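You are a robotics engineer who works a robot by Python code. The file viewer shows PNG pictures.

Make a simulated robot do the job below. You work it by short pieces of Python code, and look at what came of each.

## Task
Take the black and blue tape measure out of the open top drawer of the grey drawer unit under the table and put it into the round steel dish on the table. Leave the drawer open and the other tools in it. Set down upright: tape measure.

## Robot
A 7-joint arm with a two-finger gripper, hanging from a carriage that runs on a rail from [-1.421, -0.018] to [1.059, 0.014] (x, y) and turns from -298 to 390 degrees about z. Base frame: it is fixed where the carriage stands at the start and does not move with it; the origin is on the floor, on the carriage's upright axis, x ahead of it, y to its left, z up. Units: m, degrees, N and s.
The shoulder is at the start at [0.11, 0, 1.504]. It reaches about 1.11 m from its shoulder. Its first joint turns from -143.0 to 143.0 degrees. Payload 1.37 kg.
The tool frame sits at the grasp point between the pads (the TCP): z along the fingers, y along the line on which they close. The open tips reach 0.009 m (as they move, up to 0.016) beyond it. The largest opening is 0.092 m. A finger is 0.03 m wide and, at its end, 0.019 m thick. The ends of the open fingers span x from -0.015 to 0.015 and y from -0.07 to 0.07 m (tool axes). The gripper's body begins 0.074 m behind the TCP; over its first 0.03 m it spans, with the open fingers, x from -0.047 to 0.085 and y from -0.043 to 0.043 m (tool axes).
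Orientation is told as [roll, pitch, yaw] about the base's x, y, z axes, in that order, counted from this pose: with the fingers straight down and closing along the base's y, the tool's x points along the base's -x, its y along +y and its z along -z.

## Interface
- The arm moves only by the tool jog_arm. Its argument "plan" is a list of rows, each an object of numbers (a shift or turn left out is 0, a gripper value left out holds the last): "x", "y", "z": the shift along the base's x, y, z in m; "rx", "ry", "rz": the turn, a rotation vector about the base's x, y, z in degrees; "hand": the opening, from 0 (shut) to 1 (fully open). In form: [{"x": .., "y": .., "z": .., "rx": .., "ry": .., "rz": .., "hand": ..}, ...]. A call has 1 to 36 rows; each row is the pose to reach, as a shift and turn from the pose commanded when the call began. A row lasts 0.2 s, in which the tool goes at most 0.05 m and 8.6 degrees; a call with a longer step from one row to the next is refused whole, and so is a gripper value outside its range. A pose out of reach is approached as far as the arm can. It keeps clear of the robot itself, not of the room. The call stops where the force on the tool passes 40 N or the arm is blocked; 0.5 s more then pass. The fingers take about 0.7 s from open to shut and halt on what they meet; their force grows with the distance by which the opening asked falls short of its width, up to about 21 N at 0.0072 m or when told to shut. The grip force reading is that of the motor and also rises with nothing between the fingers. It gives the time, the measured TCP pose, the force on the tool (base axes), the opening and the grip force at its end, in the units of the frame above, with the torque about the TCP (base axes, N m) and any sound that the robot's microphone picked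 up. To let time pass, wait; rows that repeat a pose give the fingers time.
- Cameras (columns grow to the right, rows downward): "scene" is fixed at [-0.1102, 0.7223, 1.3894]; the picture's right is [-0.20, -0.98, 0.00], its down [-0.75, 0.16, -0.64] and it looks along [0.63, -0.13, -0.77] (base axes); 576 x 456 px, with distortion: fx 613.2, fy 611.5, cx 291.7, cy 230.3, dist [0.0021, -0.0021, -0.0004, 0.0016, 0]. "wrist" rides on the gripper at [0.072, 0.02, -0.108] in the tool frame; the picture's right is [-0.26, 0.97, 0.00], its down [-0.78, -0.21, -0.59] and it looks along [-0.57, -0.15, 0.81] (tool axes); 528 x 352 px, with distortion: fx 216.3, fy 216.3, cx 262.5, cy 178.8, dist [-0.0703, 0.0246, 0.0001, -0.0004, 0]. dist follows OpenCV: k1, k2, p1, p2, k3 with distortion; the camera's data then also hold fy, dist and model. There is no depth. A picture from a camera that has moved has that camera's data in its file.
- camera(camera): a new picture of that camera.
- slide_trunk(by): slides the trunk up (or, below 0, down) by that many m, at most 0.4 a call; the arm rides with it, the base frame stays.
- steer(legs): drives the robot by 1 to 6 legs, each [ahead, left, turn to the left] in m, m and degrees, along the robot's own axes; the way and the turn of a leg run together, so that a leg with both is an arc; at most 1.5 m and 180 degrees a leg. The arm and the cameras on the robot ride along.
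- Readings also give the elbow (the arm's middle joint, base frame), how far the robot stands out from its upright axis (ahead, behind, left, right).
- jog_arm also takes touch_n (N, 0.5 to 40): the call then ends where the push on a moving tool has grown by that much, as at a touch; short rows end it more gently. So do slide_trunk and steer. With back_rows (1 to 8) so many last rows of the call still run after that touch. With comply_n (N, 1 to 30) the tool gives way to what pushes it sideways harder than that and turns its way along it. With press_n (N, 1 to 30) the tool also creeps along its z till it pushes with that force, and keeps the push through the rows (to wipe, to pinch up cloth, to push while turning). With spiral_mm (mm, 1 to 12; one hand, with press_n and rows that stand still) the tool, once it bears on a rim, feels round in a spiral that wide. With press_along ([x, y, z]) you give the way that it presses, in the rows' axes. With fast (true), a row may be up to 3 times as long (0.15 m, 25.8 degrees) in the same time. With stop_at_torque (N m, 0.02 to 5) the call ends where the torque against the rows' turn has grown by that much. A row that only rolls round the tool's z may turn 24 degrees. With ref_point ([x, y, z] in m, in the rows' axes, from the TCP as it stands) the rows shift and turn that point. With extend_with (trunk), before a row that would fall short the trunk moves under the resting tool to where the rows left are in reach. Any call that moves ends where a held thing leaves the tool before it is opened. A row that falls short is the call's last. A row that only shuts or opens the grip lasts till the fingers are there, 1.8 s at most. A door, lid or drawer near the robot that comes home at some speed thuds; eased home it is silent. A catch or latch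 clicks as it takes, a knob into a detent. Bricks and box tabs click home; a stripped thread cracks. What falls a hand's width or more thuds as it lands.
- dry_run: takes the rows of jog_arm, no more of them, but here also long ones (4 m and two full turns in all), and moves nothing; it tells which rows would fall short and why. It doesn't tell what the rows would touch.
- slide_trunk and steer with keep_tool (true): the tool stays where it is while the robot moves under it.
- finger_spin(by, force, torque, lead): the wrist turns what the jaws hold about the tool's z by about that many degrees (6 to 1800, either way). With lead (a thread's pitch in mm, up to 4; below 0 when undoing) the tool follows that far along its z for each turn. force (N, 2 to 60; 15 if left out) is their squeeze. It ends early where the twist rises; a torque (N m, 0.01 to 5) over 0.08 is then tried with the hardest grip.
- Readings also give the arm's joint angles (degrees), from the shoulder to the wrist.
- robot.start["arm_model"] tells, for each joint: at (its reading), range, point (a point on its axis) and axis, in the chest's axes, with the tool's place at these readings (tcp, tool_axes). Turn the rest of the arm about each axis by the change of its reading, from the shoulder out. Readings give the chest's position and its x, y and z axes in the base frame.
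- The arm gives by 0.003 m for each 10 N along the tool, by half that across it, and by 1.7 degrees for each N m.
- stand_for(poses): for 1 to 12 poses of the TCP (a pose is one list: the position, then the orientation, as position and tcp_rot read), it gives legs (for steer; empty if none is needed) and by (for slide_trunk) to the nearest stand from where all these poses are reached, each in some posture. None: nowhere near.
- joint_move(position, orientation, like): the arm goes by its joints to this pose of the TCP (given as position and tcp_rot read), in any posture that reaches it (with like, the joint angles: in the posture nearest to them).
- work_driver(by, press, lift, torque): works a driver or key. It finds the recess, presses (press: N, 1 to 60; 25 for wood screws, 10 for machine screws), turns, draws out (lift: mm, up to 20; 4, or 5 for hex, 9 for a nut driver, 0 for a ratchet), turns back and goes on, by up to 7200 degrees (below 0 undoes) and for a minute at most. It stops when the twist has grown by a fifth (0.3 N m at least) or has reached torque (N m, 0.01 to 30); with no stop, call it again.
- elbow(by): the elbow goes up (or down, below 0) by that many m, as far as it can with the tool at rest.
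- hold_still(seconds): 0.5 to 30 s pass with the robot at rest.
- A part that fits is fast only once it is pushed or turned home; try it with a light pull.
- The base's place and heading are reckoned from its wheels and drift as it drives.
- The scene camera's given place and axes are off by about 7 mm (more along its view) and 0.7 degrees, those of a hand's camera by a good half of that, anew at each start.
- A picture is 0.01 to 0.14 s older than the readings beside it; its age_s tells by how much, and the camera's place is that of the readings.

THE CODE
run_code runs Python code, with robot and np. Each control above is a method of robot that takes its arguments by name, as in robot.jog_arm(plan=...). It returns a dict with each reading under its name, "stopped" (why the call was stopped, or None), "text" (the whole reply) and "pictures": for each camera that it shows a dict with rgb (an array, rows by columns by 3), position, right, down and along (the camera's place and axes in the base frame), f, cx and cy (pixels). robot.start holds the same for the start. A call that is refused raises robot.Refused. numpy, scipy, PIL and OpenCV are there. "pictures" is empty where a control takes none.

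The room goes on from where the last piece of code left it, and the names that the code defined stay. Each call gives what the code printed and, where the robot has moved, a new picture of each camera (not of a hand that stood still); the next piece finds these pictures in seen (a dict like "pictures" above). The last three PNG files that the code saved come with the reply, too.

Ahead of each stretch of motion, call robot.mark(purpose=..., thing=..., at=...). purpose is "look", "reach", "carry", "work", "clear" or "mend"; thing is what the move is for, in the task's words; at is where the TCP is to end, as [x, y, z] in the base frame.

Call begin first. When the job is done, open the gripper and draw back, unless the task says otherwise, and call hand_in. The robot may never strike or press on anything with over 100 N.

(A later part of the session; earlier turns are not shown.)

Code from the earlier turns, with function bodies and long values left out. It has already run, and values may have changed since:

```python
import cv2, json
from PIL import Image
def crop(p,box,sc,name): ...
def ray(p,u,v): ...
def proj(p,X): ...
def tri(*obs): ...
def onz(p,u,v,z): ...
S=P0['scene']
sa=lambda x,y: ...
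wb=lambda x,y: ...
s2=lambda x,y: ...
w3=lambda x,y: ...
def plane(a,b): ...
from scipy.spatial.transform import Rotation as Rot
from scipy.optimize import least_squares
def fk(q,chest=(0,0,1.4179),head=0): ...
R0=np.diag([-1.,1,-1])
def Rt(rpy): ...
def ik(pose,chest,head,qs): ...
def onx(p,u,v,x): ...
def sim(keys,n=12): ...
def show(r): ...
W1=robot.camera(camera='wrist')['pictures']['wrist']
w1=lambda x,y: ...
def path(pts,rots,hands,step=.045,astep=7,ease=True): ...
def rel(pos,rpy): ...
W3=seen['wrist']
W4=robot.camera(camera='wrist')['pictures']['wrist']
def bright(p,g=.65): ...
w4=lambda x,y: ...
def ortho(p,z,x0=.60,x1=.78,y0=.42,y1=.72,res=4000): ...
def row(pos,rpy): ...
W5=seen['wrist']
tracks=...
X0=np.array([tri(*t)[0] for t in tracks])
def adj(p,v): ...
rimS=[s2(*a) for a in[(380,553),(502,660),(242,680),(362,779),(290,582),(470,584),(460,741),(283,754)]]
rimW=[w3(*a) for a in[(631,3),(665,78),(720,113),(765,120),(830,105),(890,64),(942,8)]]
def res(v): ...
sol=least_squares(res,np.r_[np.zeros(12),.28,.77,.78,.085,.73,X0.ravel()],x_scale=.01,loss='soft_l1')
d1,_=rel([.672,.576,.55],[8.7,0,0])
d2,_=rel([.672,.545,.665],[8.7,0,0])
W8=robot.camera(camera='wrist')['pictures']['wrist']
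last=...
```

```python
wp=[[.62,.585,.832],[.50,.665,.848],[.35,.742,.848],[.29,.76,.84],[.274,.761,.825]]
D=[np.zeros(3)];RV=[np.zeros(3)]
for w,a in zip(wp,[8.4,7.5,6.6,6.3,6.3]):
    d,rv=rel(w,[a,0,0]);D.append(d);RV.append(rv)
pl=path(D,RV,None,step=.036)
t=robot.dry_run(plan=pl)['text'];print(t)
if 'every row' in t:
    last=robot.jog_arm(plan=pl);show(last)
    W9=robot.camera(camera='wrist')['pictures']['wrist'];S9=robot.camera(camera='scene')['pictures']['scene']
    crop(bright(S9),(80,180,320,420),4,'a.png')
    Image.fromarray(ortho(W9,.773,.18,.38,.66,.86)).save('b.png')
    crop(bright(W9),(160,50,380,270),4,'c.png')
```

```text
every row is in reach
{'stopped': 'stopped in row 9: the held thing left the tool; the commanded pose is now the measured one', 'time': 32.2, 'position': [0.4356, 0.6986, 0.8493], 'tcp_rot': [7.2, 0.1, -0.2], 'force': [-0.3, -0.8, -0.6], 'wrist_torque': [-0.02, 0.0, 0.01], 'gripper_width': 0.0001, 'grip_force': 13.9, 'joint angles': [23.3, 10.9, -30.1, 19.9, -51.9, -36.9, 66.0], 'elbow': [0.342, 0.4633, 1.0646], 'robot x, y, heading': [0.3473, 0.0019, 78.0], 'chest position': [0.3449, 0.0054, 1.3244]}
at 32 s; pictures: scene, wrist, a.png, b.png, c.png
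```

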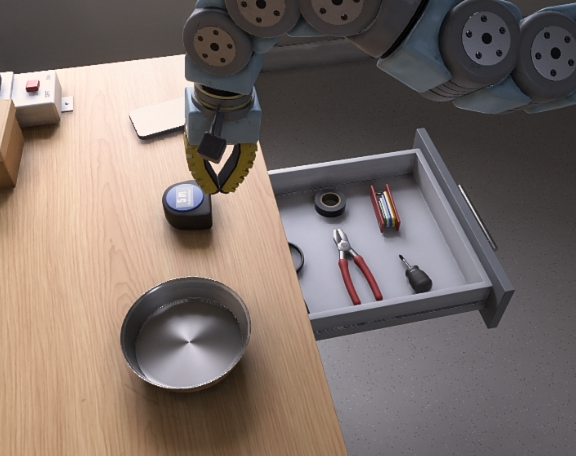

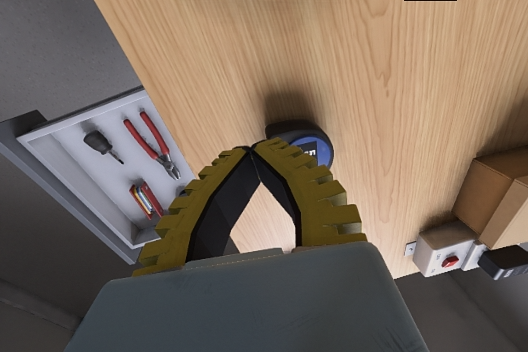

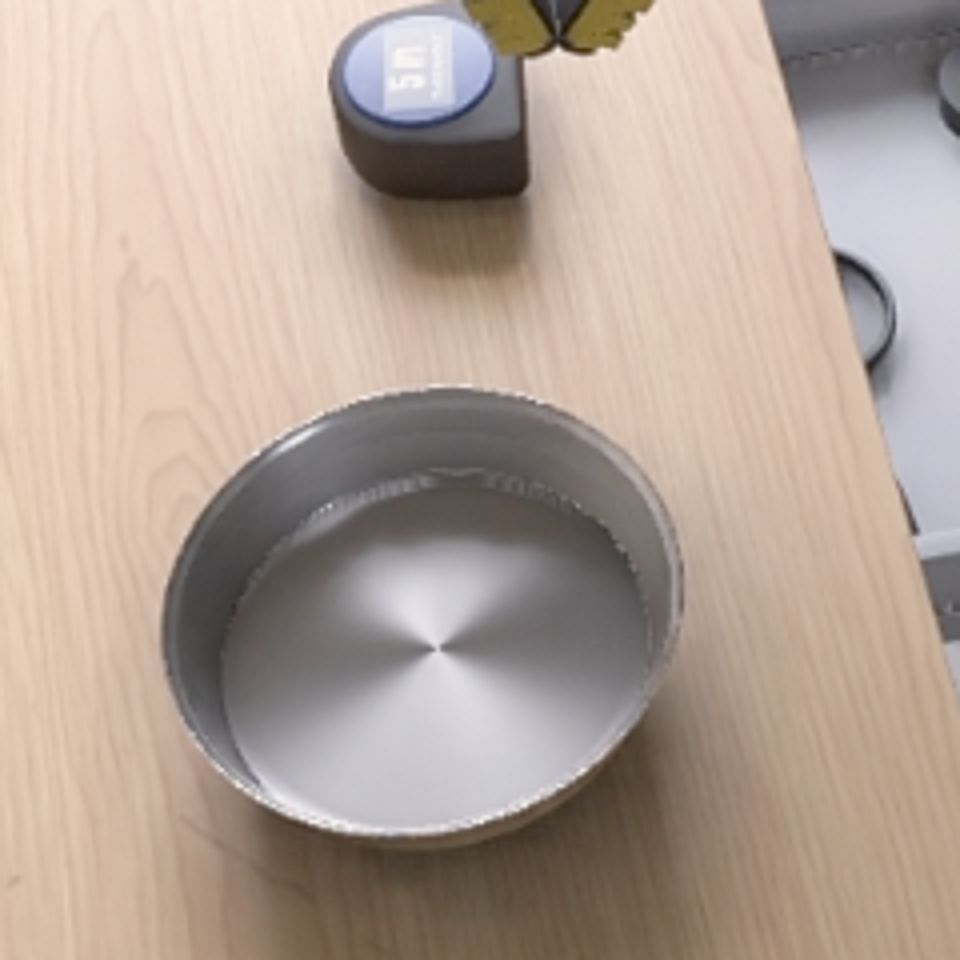

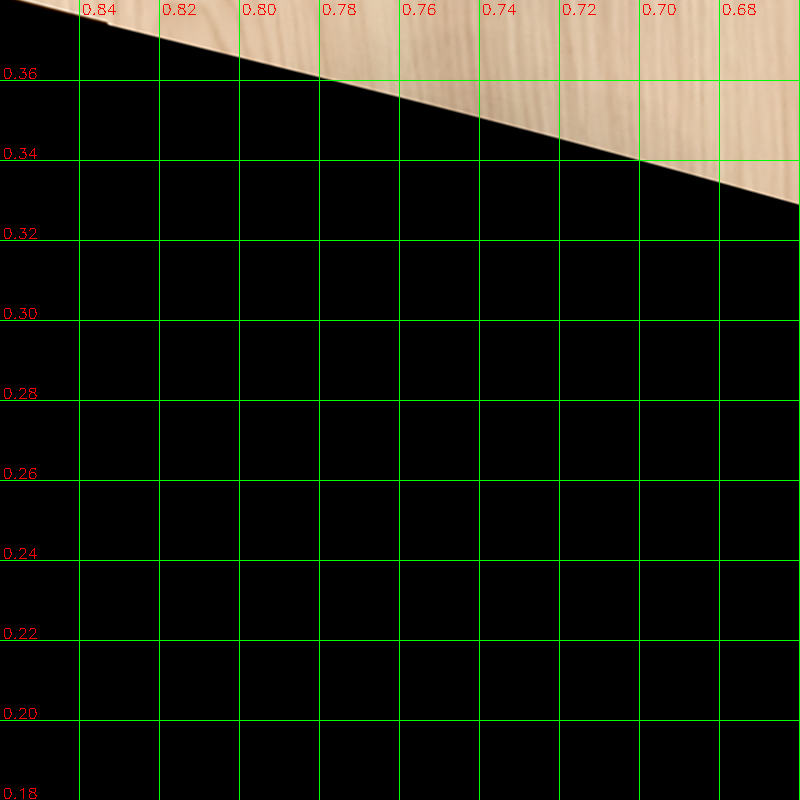

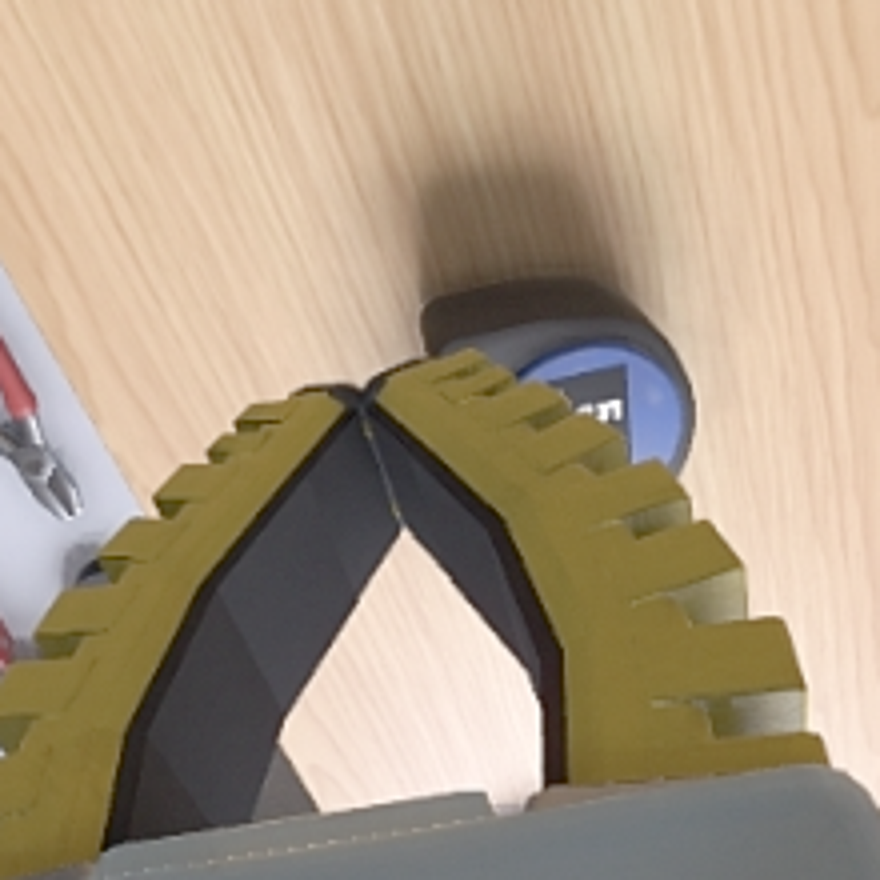

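```python
print(last['text'])
Sc=lambda p:adj(p,sol.x[:6]);Wc=lambda p:adj(p,sol.x[6:12])
ims=[robot.camera(camera='scene')['pictures']['scene']['rgb'].astype(float) for i in range(5)]
S9m=dict(S9);S9m['rgb']=np.mean(ims,0)
crop(bright(S9m),(150,165,230,245),12,'a.png')
Image.fromarray(ortho(Sc(S9m),.774,.40,.56,.65,.81,5000)).save('b.png')
Image.fromarray(ortho(Wc(W9),.774,.40,.56,.65,.81,5000)).save('c.png')
def rpy(R):return Rot.from_matrix(R@R0.T).as_euler('xyz',degrees=True)
def lean(az,t,yaw):
    # hand leans by t toward azimuth az; yaw about own axis first
    ax=np.array([-np.sin(np.radians(az)),np.cos(np.radians(az)),0])
    return Rot.from_rotvec(ax*np.radians(t)).as_matrix()@Rt([0,0,yaw])
for t in (10,20,25,30,35,40):
    o=rpy(lean(80,t,-100));print(t,o,robot.stand_for(poses=[[.475,.73,.76,*map(float,o)]])['text'])
```

```text
time: 32.2
position: [0.4356, 0.6986, 0.8493]
tcp_rot: [7.2, 0.1, -0.2]
force: [-0.3, -0.8, -0.6]
wrist_torque: [-0.02, 0.0, 0.01]
gripper_width: 0.0001
grip_force: 13.9
joint angles: [23.3, 10.9, -30.1, 19.9, -51.9, -36.9, 66.0]
elbow: [0.342, 0.4633, 1.0646]
joints allow a turn about the tool's z of: [100.0, -240.0]
trunk travel left (down, up): [-0.241, 0.34]
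robot x, y, heading: [0.3473, 0.0019, 78.0]
stands out: [0.734, 0.14, 0.174, 0.114]
chest position: [0.3449, 0.0054, 1.3244]
chest axes: [[0.2101, 0.9777, 0.0001], [-0.9777, 0.2101, -0.0001], [-0.0001, -0.0001, 1.0]]
stopped in row 9: the held thing left the tool; the commanded pose is now the measured one
10 [   0.  -10. -100.] legs: []
by: -0.2
20 [   0.  -20. -100.] legs: [[0.0041, -0.0185, 0.0]]
by: -0.2
25 [   0.  -25. -100.] legs: [[0.0241, -0.1061, 0.0]]
by: -0.2
30 [   0.  -30. -100.] legs: None
by: None
35 [  -0.  -35. -100.] legs: None
by: None
40 [   0.  -40. -100.] legs: None
by: None
at 32 s; pictures: scene, wrist, a.png, b.png, c.png
```

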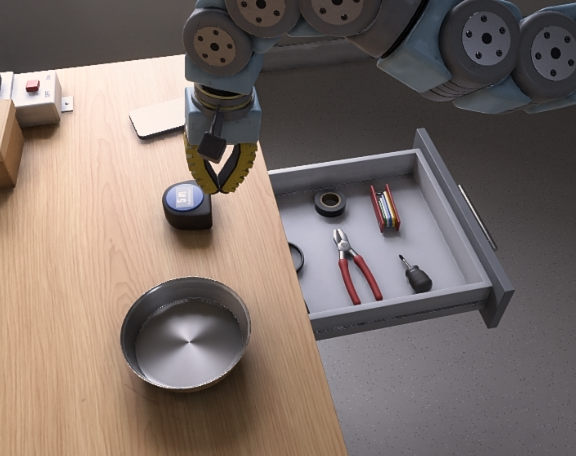

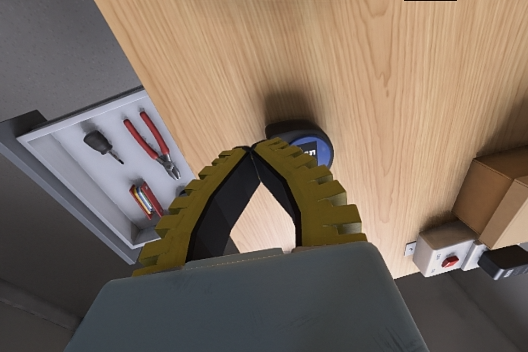

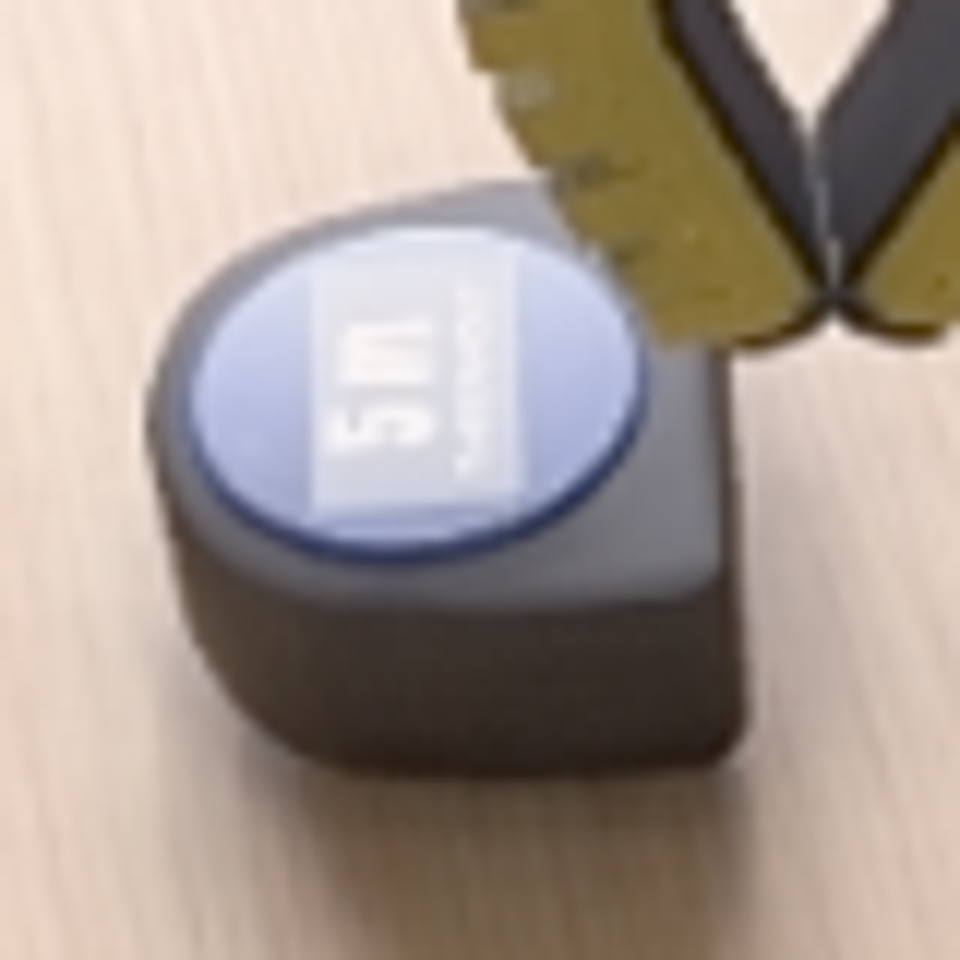

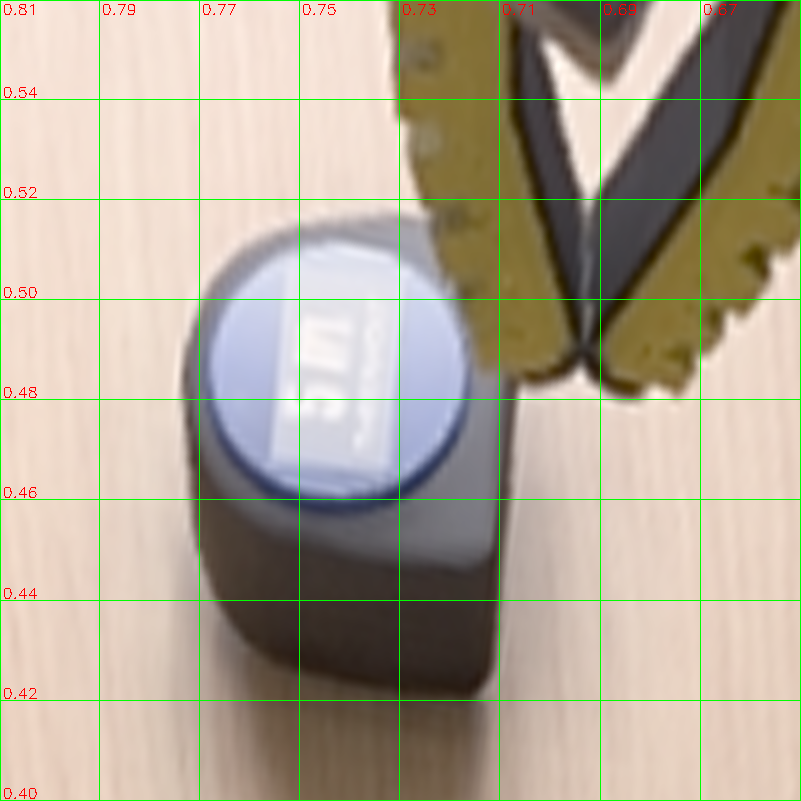

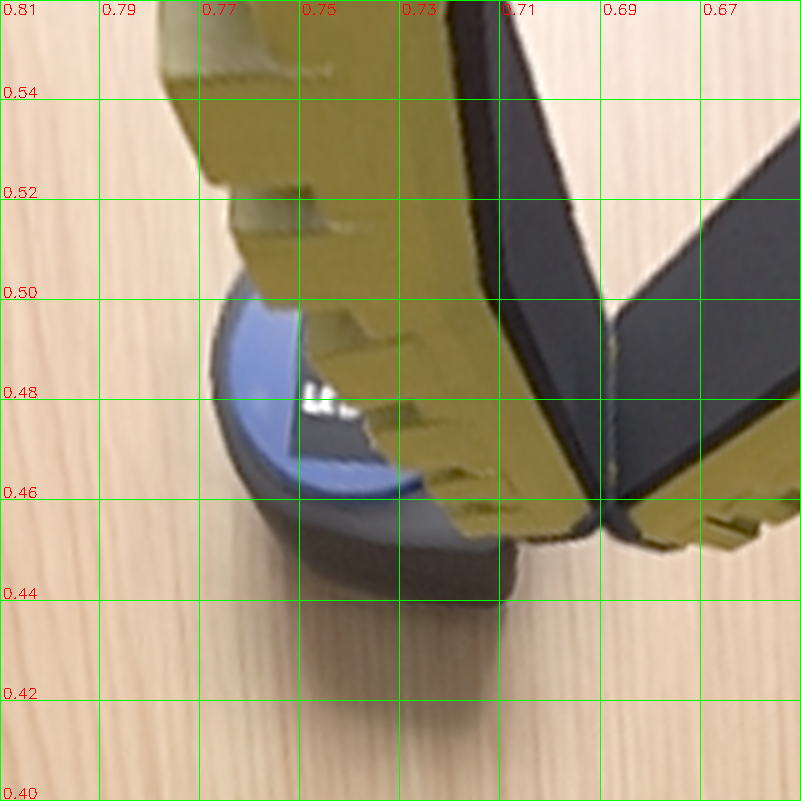

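```python
O=lambda yaw,t:rpy(lean(yaw,t,yaw))
from scipy.spatial.transform import Slerp
def plan(keys,step=.03,astep=7,dz=0,ease=True):
    """keys: (pos, rpy, hand or None) absolute; slerp between"""
    P=np.array([last['position']]+[np.array(k[0])+[0,0,dz] for k in keys]);Rs=Rot.from_matrix([Rt(last['tcp_rot'])]+[Rt(k[1]) for k in keys])
    H=[k[2] for k in keys];H=None if H[0] is None else [min(1,last['gripper_width']/.092)]+H
    seg=np.maximum(np.linalg.norm(np.diff(P,axis=0),axis=1)/step,np.degrees((Rs[1:]*Rs[:-1].inv()).magnitude())/astep)
    c=np.r_[0,np.cumsum(seg)];n=int(np.ceil(c[-1]))+(2 if ease else 0);w=np.ones(n)
    if ease and n>3:w[0]=w[-1]=1/3;w[1]=w[-2]=2/3
    t=np.minimum(np.cumsum(w)/w.sum()*c[-1],c[-1]);sl=Slerp(c,Rs);rows=[];prev=np.zeros(3)
    for a in t:
        d=np.array([np.interp(a,c,k) for k in P.T])-P[0];rv=(sl(a)*Rs[0].inv()).as_rotvec(degrees=True)
        m=np.linalg.norm(rv)
        if m>1 and np.linalg.norm(rv*(1-360/m)-prev)<np.linalg.norm(rv-prev):rv=rv*(1-360/m)
        prev=rv;r=dict(zip(['x','y','z','rx','ry','rz'],map(float,np.r_[d,rv])))
        if H:r['hand']=float(np.interp(a,c,H))
        rows.append(r)
    return rows
seq=[([.485,.742,.81],O(83,0),None),([.485,.742,.765],O(83,0),None),([.485,.73,.768],O(190,0),None),([.485,.73,.763],O(190,45),None),([.46,.735,.81],O(185,30),None),([.37,.75,.835],O(170,-15),None),([.28,.761,.83],O(155,-45),None),([.274,.761,.77],O(155,-45),None)]
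for dz in (0,.03,.05,.08,.11):
    pl=plan(seq,step=.08,astep=20,dz=dz,ease=False);print(dz,len(pl),robot.dry_run(plan=pl)['text'])
```

```text
0 18 every row is in reach
0.03 18 every row is in reach
0.05 18 every row is in reach
0.08 18 would fall short: row 17 (row 17: joint 2, 3 at its end (1 is at the shoulder); short by 0.008 m and 3.0 degrees; another posture of the arm reaches the last pose; with extend_with the robot looks for a place from which the rows are in reach)
0.11 18 would fall short: row 17, 18 (row 17: joint 2, 3 at its end (1 is at the shoulder); short by 0.047 m and 23.0 degrees; another posture of the arm reaches the last pose; with extend_with the robot looks for a place from which the rows are in reach)
at 32 s; pictures: scene, wrist
```

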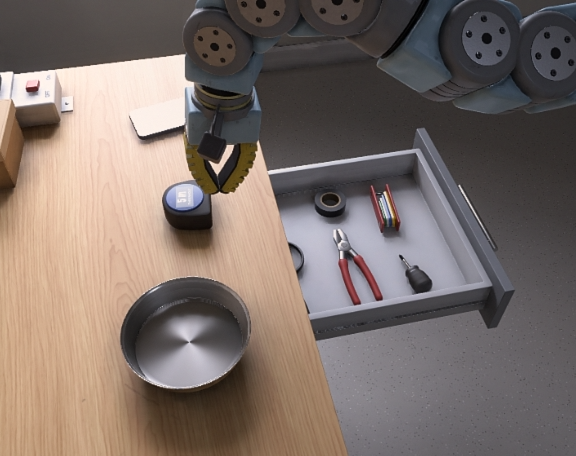

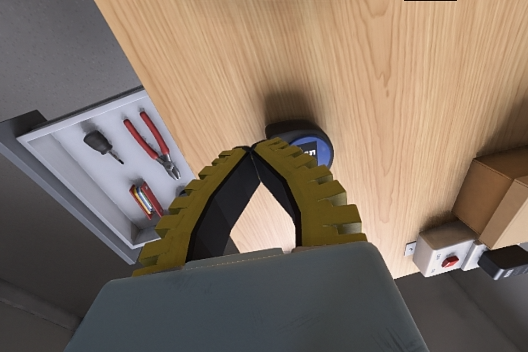

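```python
robot.mark(purpose='mend',thing='tape measure',at=[0.485,0.738,0.764])
last=robot.jog_arm(plan=plan([([.484,.738,.808],O(83,0),1)],astep=8.4));show(last)
Wa=robot.camera(camera='wrist')['pictures']['wrist'];Sa=robot.camera(camera='scene')['pictures']['scene']
Image.fromarray(ortho(Wc(Wa),.772,.40,.56,.65,.81,5000)).save('a.png')
crop(bright(Wa),(150,40,390,260),4,'b.png');crop(bright(Sa),(110,90,270,250),6,'c.png')
```

```text
{'stopped': None, 'time': 34.9, 'position': [0.4825, 0.7381, 0.8083], 'tcp_rot': [-0.3, -0.1, 83.1], 'force': [-0.2, 0.3, 0.8], 'wrist_torque': [0.0, -0.03, -0.04], 'gripper_width': 0.0916, 'grip_force': 0.0, 'joint angles': [41.0, 19.8, -28.3, 5.5, -25.4, -31.2, 4.7], 'elbow': [0.4741, 0.5117, 1.0967], 'robot x, y, heading': [0.3472, 0.0019, 78.0], 'chest position': [0.3448, 0.0053, 1.3241]}
at 35 s; pictures: scene, wrist, a.png, b.png, c.png
```

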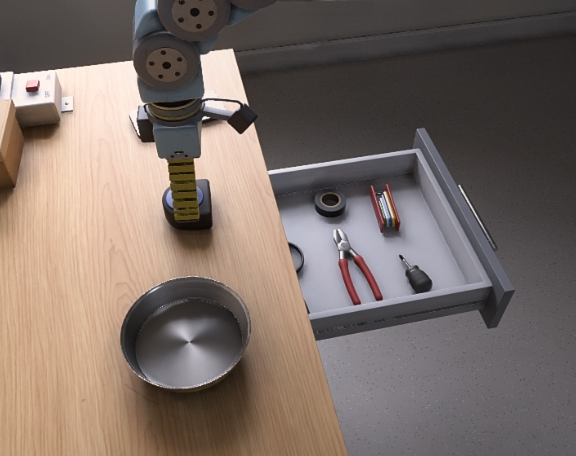

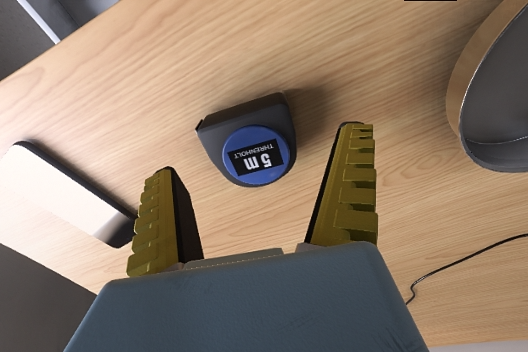

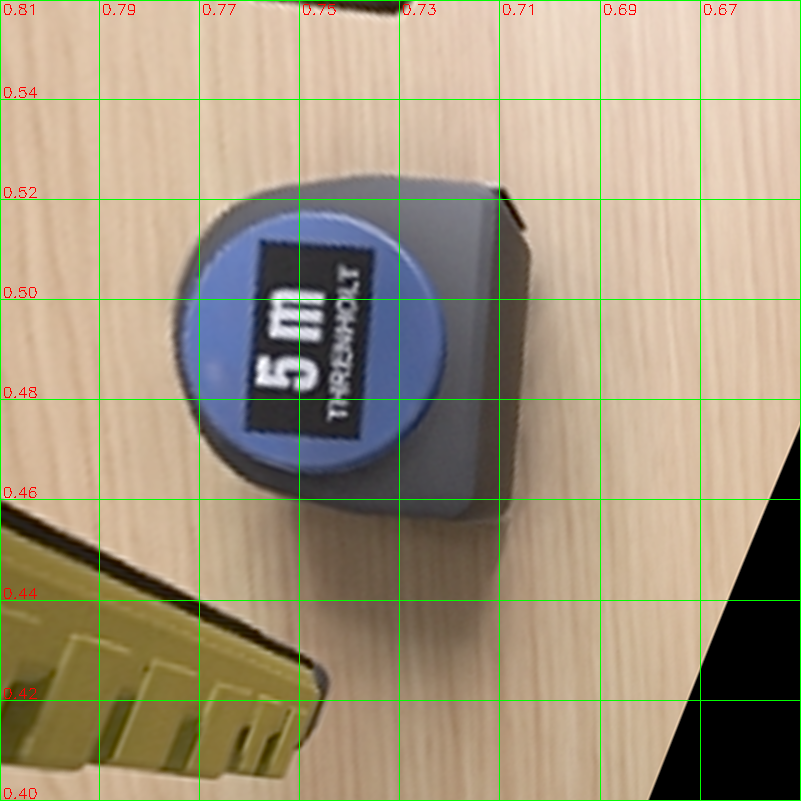

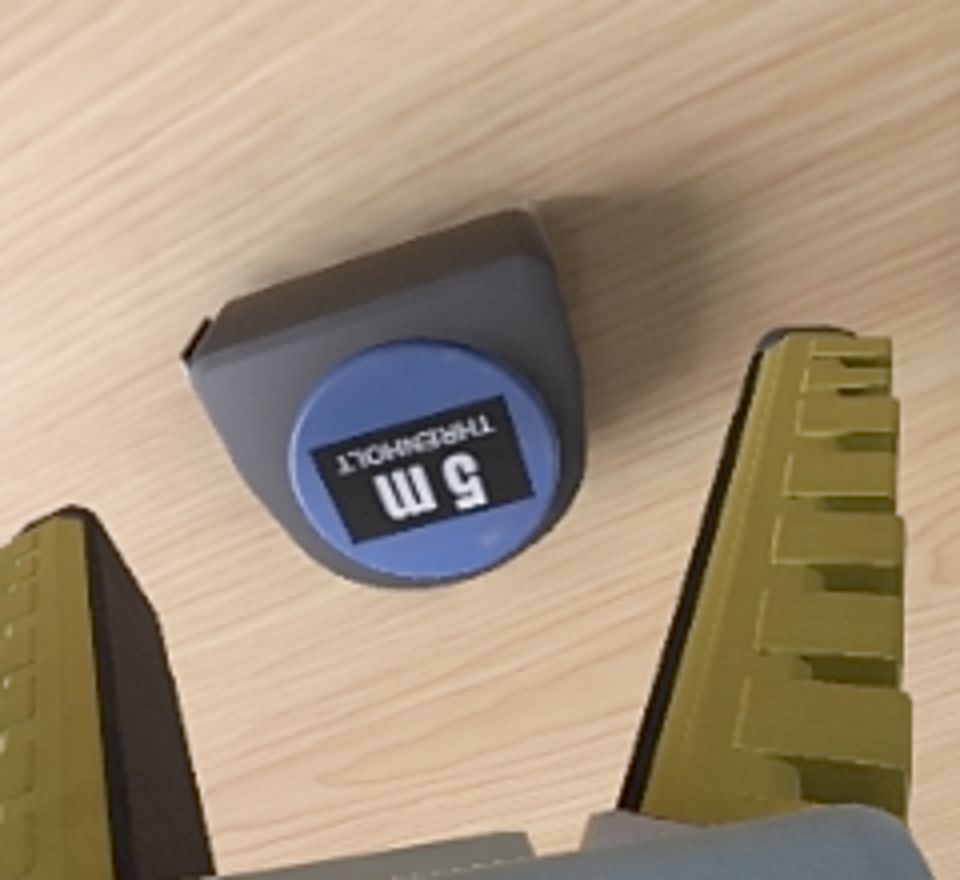

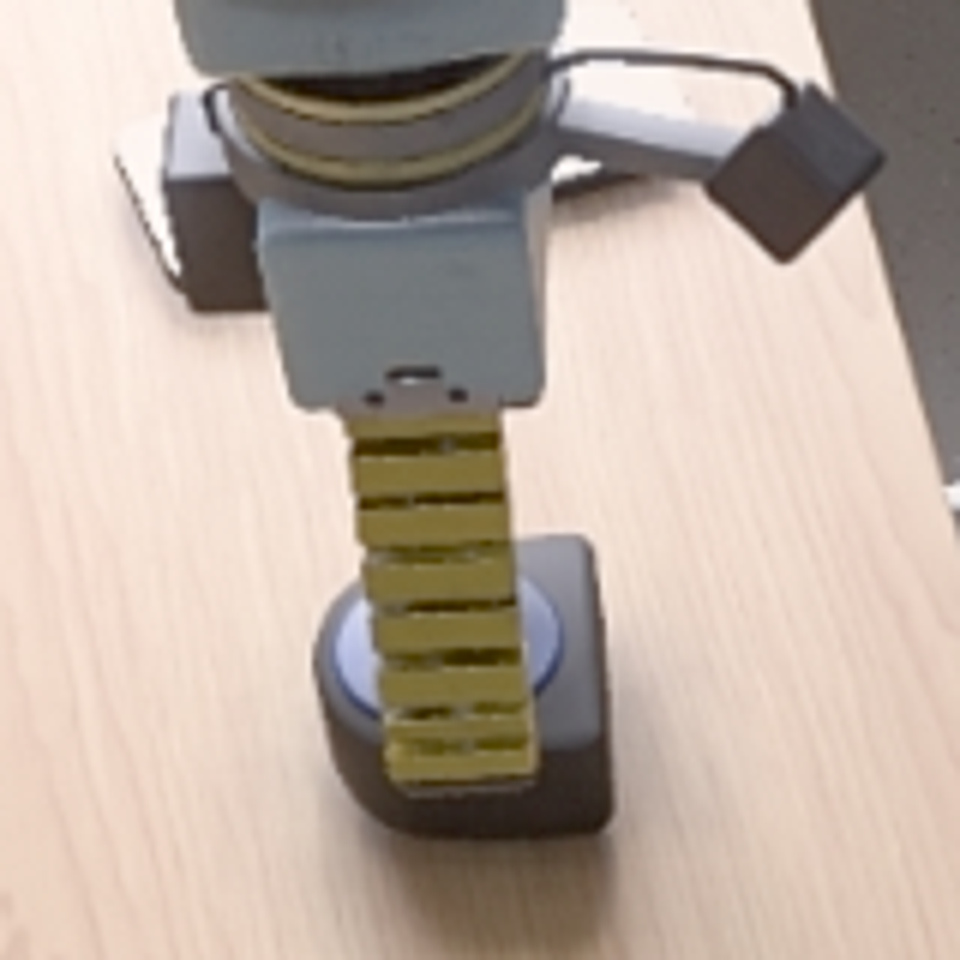

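```python
wa=lambda x,y:(Wa,150+(x+.5)/4-.5,40+(y+.5)/4-.5)
w9=lambda x,y:(W9,160+(x+.5)/4-.5,50+(y+.5)/4-.5)
s12=lambda x,y:(S,150+(x+.5)/12-.5,165+(y+.5)/12-.5)
tracks2=[[wa(535,496),w9(629,362),s12(314,514)],[wa(503,395),s12(530,505)],[wa(353,543),s12(309,256)],[wa(313,447),s12(518,250)],
 [s2(258,232),w1(1127,57)],[s2(454,224),(W1,314.5,64)]][:4]+tracks
X0=np.array([tri(*t)[0] for t in tracks2]);print(X0[:4])
rimW2=[(Wa,460,128),(Wa,478,165),(Wa,510,172.5),(Wa,473,75),(Wa,500,35)]
def res2(v):
    cam=lambda p:adj(p,v[:6] if p is S else v[6:12]);X=v[17:].reshape(-1,3);r=[]
    for t,x in zip(tracks2,X):
        for p,u,w in t:
            dist=np.linalg.norm(x-p['position']);r+=list((proj(cam(p),x)[0]-[u,w])/np.hypot(.7,.0008*p['f']/dist))
    cx,cy,cz,rad,zb=v[12:17]
    for p,u,w in rimS+rimW+rimW2:
        o,d=ray(cam(p),u,w);P=o+d*(cz-o[2])/d[2];r.append((np.hypot(P[0]-cx,P[1]-cy)-rad)/.0015)
    r+=list(proj(cam(S),[cx,cy,zb])[0]-s2(378,684)[1:])
    R9=Rt([7.2,.1,-.2]);p9=np.array([.4356,.6986,.8493])
    r+=list((proj(cam(W9),p9+R9@[.015,0,.009])[0]-w9(362,392)[1:])/[1,4])
    r+=list((proj(cam(W9),p9+R9@[-.015,0,.009])[0]-w9(402,525)[1:])/[1,4])
    r+=list((proj(cam(S),p9+R9@[.015,0,.009])[0]-s12(833,310)[1:])/[1,3])
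    return np.r_[r,v[:3]/.005,v[3:6]/.008,v[6:9]/.003,v[9:12]/.005]
sol=least_squares(res2,np.r_[sol.x[:17],X0.ravel()],x_scale=.01,loss='soft_l1')
print(sol.x[:12],sol.x[12:17],sol.cost);XX=sol.x[17:].reshape(-1,3);print(XX,XX[:4].mean(0));print(sol.fun[-40:].round(1))
Image.fromarray(ortho(Wc(Wa),XX[:4,2].mean()-.003,.40,.56,.65,.81,5000)).save('a.png')
```

```text
[[0.4727 0.76   0.7668]
 [0.4718 0.7385 0.7661]
 [0.5134 0.759  0.768 ]
 [0.5102 0.735  0.7678]]
[-0.0001  0.0018 -0.0043  0.0032  0.0054 -0.0048  0.0046 -0.0005 -0.0005 -0.0001 -0.0004  0.0021] [0.2704 0.763  0.7798 0.0747 0.7496] 15.737847444845976
[[0.4679 0.7588 0.7731]
 [0.4662 0.7359 0.7728]
 [0.5055 0.755  0.7756]
 [0.502  0.7316 0.7765]
 [0.6835 0.4723 0.5042]
 [0.6953 0.5823 0.5466]
 [0.5705 0.4744 0.4994]
 [0.4379 0.4871 0.5013]
 [0.4414 0.4455 0.497 ]
 [0.7782 0.9218 0.737 ]
 [0.3683 0.2494 0.5711]
 [0.7867 0.2502 0.5651]
 [0.7436 0.2786 0.5416]
 [0.4117 0.2764 0.5439]
 [0.5322 0.376  0.4895]
 [0.8965 0.6211 0.7274]] [0.4854 0.7453 0.7745]
[-0.4  0.  -0.7  0.4  0.9 -0.5  0.4 -0.7 -0.   0.4 -0.2 -0.1  0.4  0.1  0.1 -0.2  0.2 -0.2  0.2 -0.3  0.2 -0.1 -0.6 -0.3  2.5  0.9  0.3  0.5 -0.   0.4 -0.9
  0.4  0.7 -0.6  1.5 -0.2 -0.2 -0.  -0.1  0.4]
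at 35 s; pictures: a.png
```

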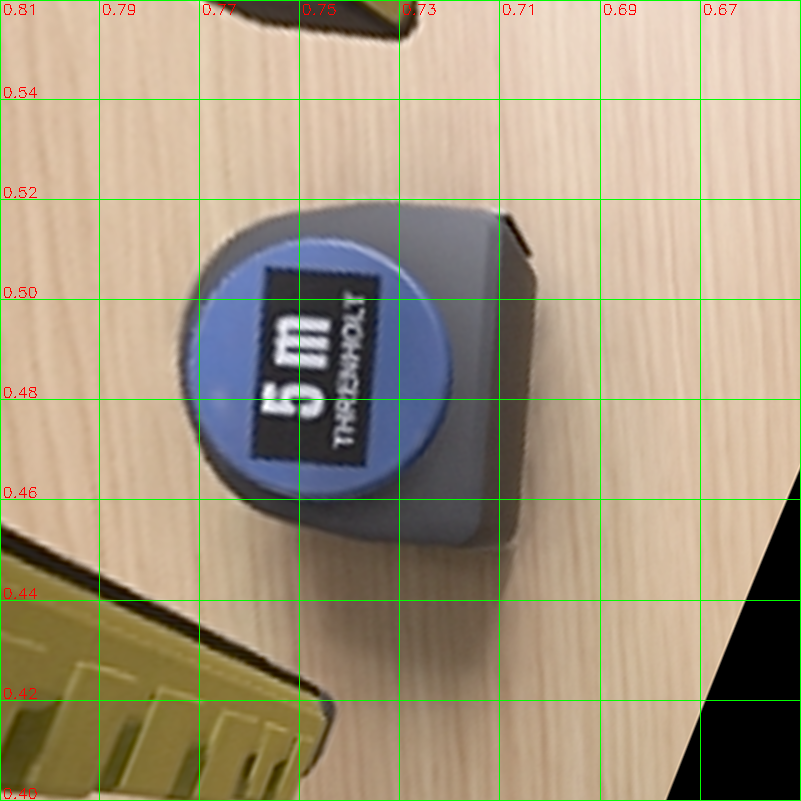

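```python
robot.mark(purpose='mend',thing='tape measure',at=[0.485,0.738,0.762])
last=robot.jog_arm(plan=plan([([.485,.738,.762],O(85.5,0),.94)],step=.02),touch_n=5);show(last)
if not last['stopped']:
    last=robot.jog_arm(plan=[dict(hand=0)]);show(last)
Wb=robot.camera(camera='wrist')['pictures']['wrist'];crop(bright(Wb),(130,40,390,280),4,'b.png')
```

```text
{'stopped': None, 'time': 37.2, 'position': [0.4861, 0.7372, 0.7612], 'tcp_rot': [0.3, 0.0, 85.6], 'force': [0.4, 0.3, -0.3], 'wrist_torque': [0.04, 0.03, -0.03], 'gripper_width': 0.0881, 'grip_force': 0.1, 'joint angles': [35.8, 20.5, -23.8, 3.7, -20.4, -28.4, 2.3], 'elbow': [0.4789, 0.5204, 1.081], 'robot x, y, heading': [0.3472, 0.0019, 78.0], 'chest position': [0.3446, 0.0053, 1.3241]}
{'stopped': None, 'time': 38.4, 'position': [0.4862, 0.7373, 0.7609], 'tcp_rot': [0.3, 0.0, 85.5], 'force': [0.1, 0.0, -0.3], 'wrist_torque': [-0.02, 0.0, 0.01], 'gripper_width': 0.0731, 'grip_force': 18.3, 'joint angles': [35.6, 20.5, -23.7, 3.7, -20.2, -28.3, 2.3], 'elbow': [0.477, 0.519, 1.0806], 'robot x, y, heading': [0.3472, 0.0019, 78.0], 'chest position': [0.3447, 0.0051, 1.3241]}
at 38 s; pictures: scene, wrist, b.png
```

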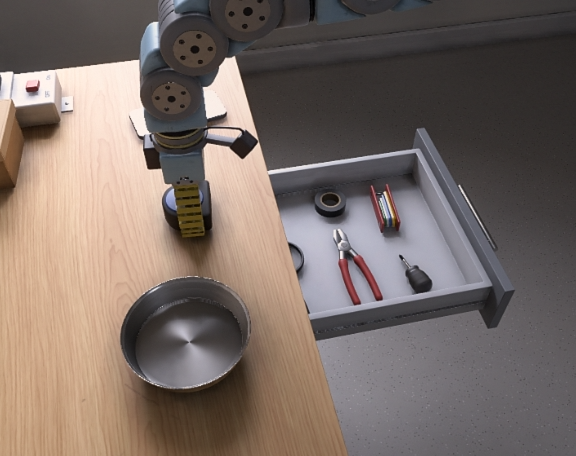

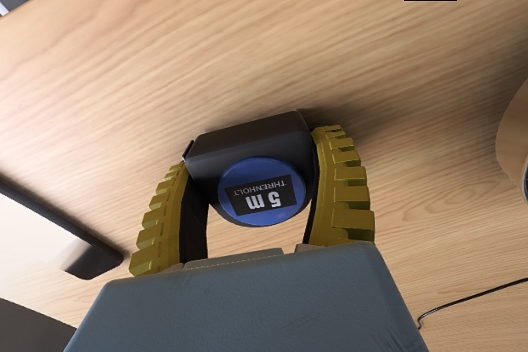

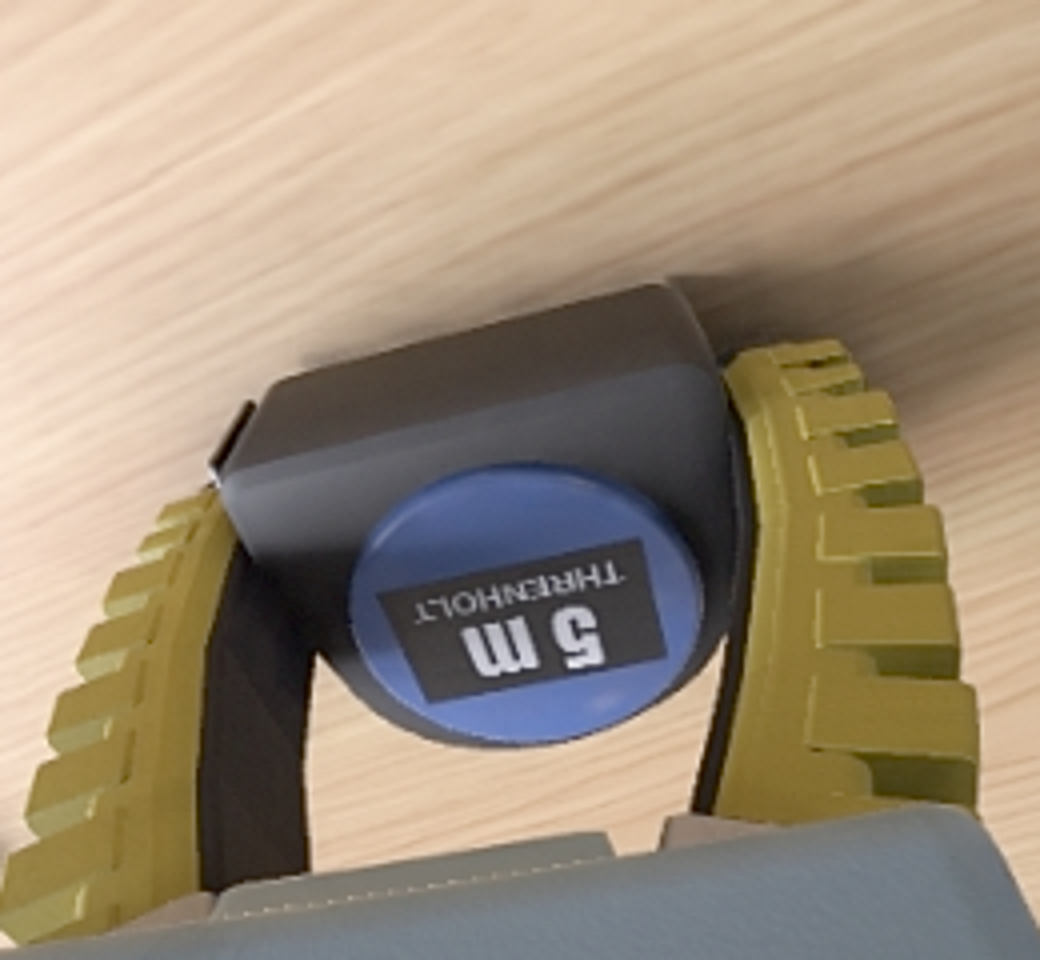

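```python
robot.mark(purpose='mend',thing='tape measure',at=[0.49,0.725,0.761])
pl=plan([([.4862,.737,.766],O(88,0),None),([.488,.731,.767],O(137,0),None),([.49,.725,.766],O(184,0),None),([.49,.725,.7612],O(190,0),None)],step=.005,astep=8)
t=robot.dry_run(plan=pl)['text'];print(len(pl),t)
if 'every row' in t:
    last=robot.jog_arm(plan=pl);show(last)
Wd=robot.camera(camera='wrist')['pictures']['wrist'];crop(bright(Wd),(130,40,390,280),4,'b.png')
Sd=robot.camera(camera='scene')['pictures']['scene'];crop(bright(Sd),(120,100,280,260),6,'c.png')
Image.fromarray(ortho(Wc(Wd),.7745,.40,.56,.65,.81,5000)).save('a.png')
```

```text
16 every row is in reach
{'stopped': None, 'time': 42.1, 'position': [0.4897, 0.7267, 0.7626], 'tcp_rot': [0.0, -0.1, -170.0], 'force': [0.3, 0.4, -2.2], 'wrist_torque': [0.01, -0.05, 0.0], 'gripper_width': 0.0731, 'grip_force': 18.5, 'joint angles': [38.9, 26.2, -25.8, -3.9, -9.5, -22.5, -96.3], 'elbow': [0.5041, 0.5298, 1.1358], 'robot x, y, heading': [0.3472, 0.0019, 78.0], 'chest position': [0.3446, 0.0052, 1.3241]}
at 42 s; pictures: scene, wrist, b.png, c.png, a.png
```

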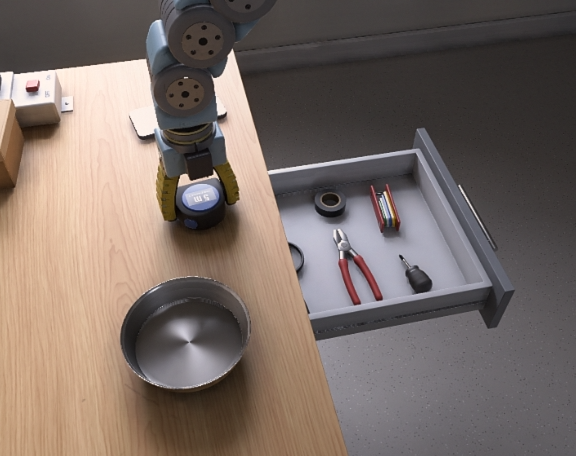

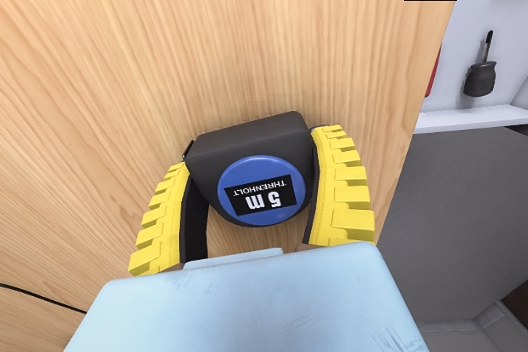

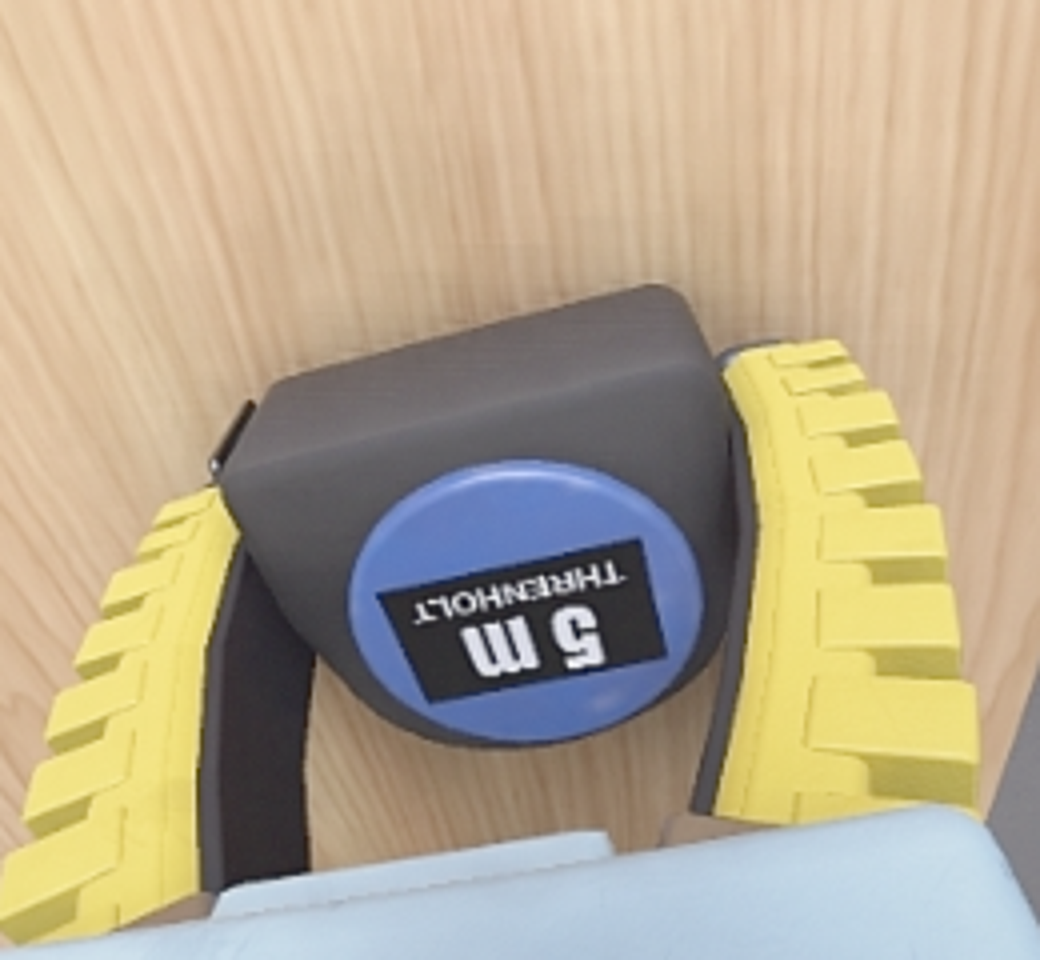

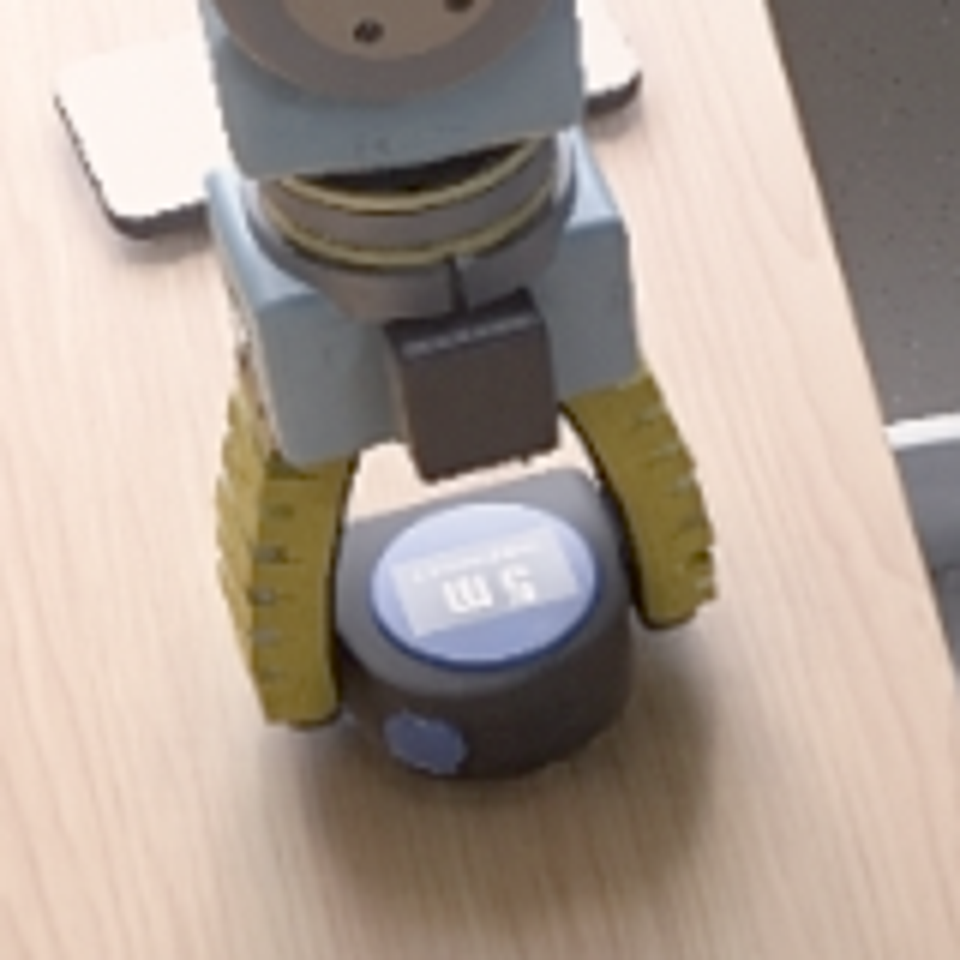

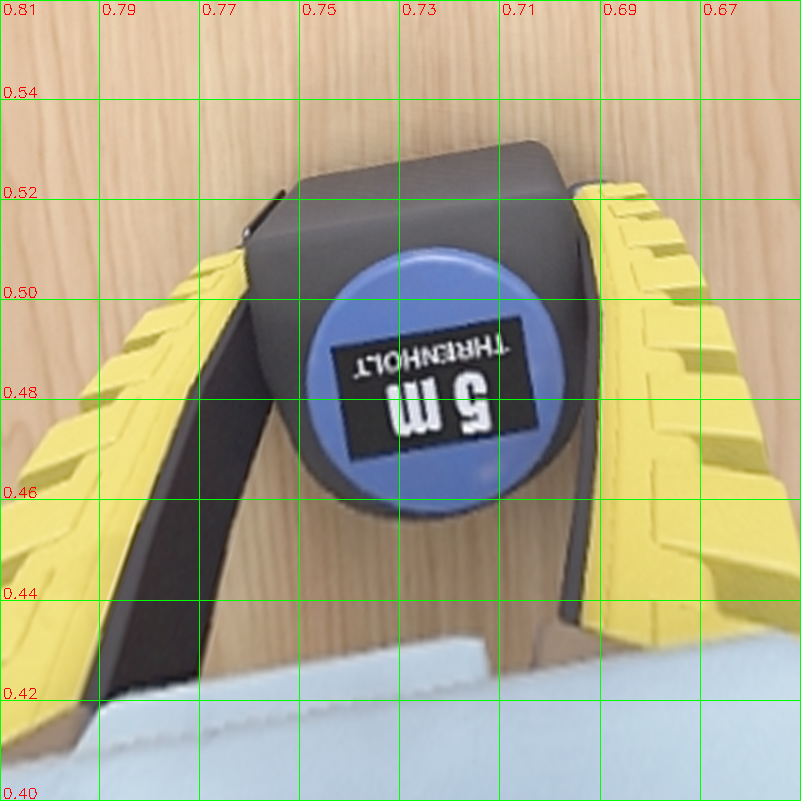

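```python
def patch(p,z,x0,x1,y0,y1,res=1000):
    X,Y=np.meshgrid(np.arange(x0,x1,1/res),np.arange(y0,y1,1/res),indexing='ij')
    uv=proj(p,np.c_[X.ravel(),Y.ravel(),np.full(X.size,z)]).reshape(*X.shape,2).astype(np.float32)
    g=cv2.remap(np.log(p['rgb'].astype(np.float32).mean(2)+5),uv[...,0],uv[...,1],cv2.INTER_LINEAR)
    return cv2.GaussianBlur(g,(0,0),.8)-cv2.GaussianBlur(g,(0,0),4)
for A,B,box in [(Wa,Wb,(.57,.63,.66,.71)),(Wa,Wb,(.38,.42,.66,.72)),(Wa,Wd,(.56,.60,.65,.72)),(W9,Wd,(.42,.52,.84,.90)),(W9,Wa,(.38,.43,.64,.68))]:
    zs=np.arange(.715,.76,.001);c=[np.corrcoef(patch(Wc(A),z,*box).ravel(),patch(Wc(B),z,*box).ravel())[0,1] for z in zs]
    print(box,zs[np.argmax(c)].round(3),np.max(c).round(2))
for z in (.732,.737,.742,.747):print(z,onz(Sc(S),*s2(378,684)[1:],z))
```

```text
(0.57, 0.63, 0.66, 0.71) 0.734 0.94
(0.38, 0.42, 0.66, 0.72) 0.715 0.48
(0.56, 0.6, 0.65, 0.72) 0.745 0.02
(0.42, 0.52, 0.84, 0.9) 0.738 0.87
(0.38, 0.43, 0.64, 0.68) 0.724 0.08
0.732 [0.281  0.7644 0.732 ]
0.737 [0.278  0.7641 0.737 ]
0.742 [0.275  0.7637 0.742 ]
0.747 [0.272  0.7634 0.747 ]
at 42 s; pictures: none, as the robot has not moved
```

```python
robot.mark(purpose='mend',thing='tape measure',at=[0.486,0.725,0.762])
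last=robot.jog_arm(plan=[dict(z=-.002),dict(z=-.002,hand=1)]);show(last)
pl=plan([([.486,.7252,.762],O(190,43),None)],astep=7)
t=robot.dry_run(plan=pl)['text'];print(len(pl),t)
if 'every row' in t:
    last=robot.jog_arm(plan=pl,touch_n=6);show(last)
We=robot.camera(camera='wrist')['pictures']['wrist'];crop(bright(We,.8),(130,40,390,280),4,'b.png')
Se=robot.camera(camera='scene')['pictures']['scene'];crop(bright(Se),(100,100,320,320),4,'c.png')
```

```text
{'stopped': None, 'time': 42.7, 'position': [0.492, 0.7272, 0.7602], 'tcp_rot': [0.0, -0.1, -170.1], 'force': [-0.5, 0.1, -0.1], 'wrist_torque': [0.0, 0.02, -0.03], 'gripper_width': 0.0913, 'grip_force': 0.0, 'joint angles': [38.9, 26.2, -25.7, -3.9, -9.5, -22.4, -96.3], 'elbow': [0.5062, 0.5291, 1.1349], 'robot x, y, heading': [0.3472, 0.0019, 78.0], 'chest position': [0.3447, 0.0053, 1.3242]}
9 every row is in reach
{'stopped': None, 'time': 45.0, 'position': [0.4849, 0.7234, 0.7632], 'tcp_rot': [-0.5, 43.0, -170.2], 'force': [0.1, -1.0, 0.4], 'wrist_torque': [-0.01, -0.01, 0.0], 'gripper_width': 0.0913, 'grip_force': 0.1, 'joint angles': [19.7, 26.9, -26.1, -8.8, -53.7, -23.4, -50.3], 'elbow': [0.3563, 0.5413, 1.1149], 'robot x, y, heading': [0.3472, 0.0019, 78.0], 'chest position': [0.3447, 0.0053, 1.3242]}
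at 45 s; pictures: scene, wrist, b.png, c.png
```

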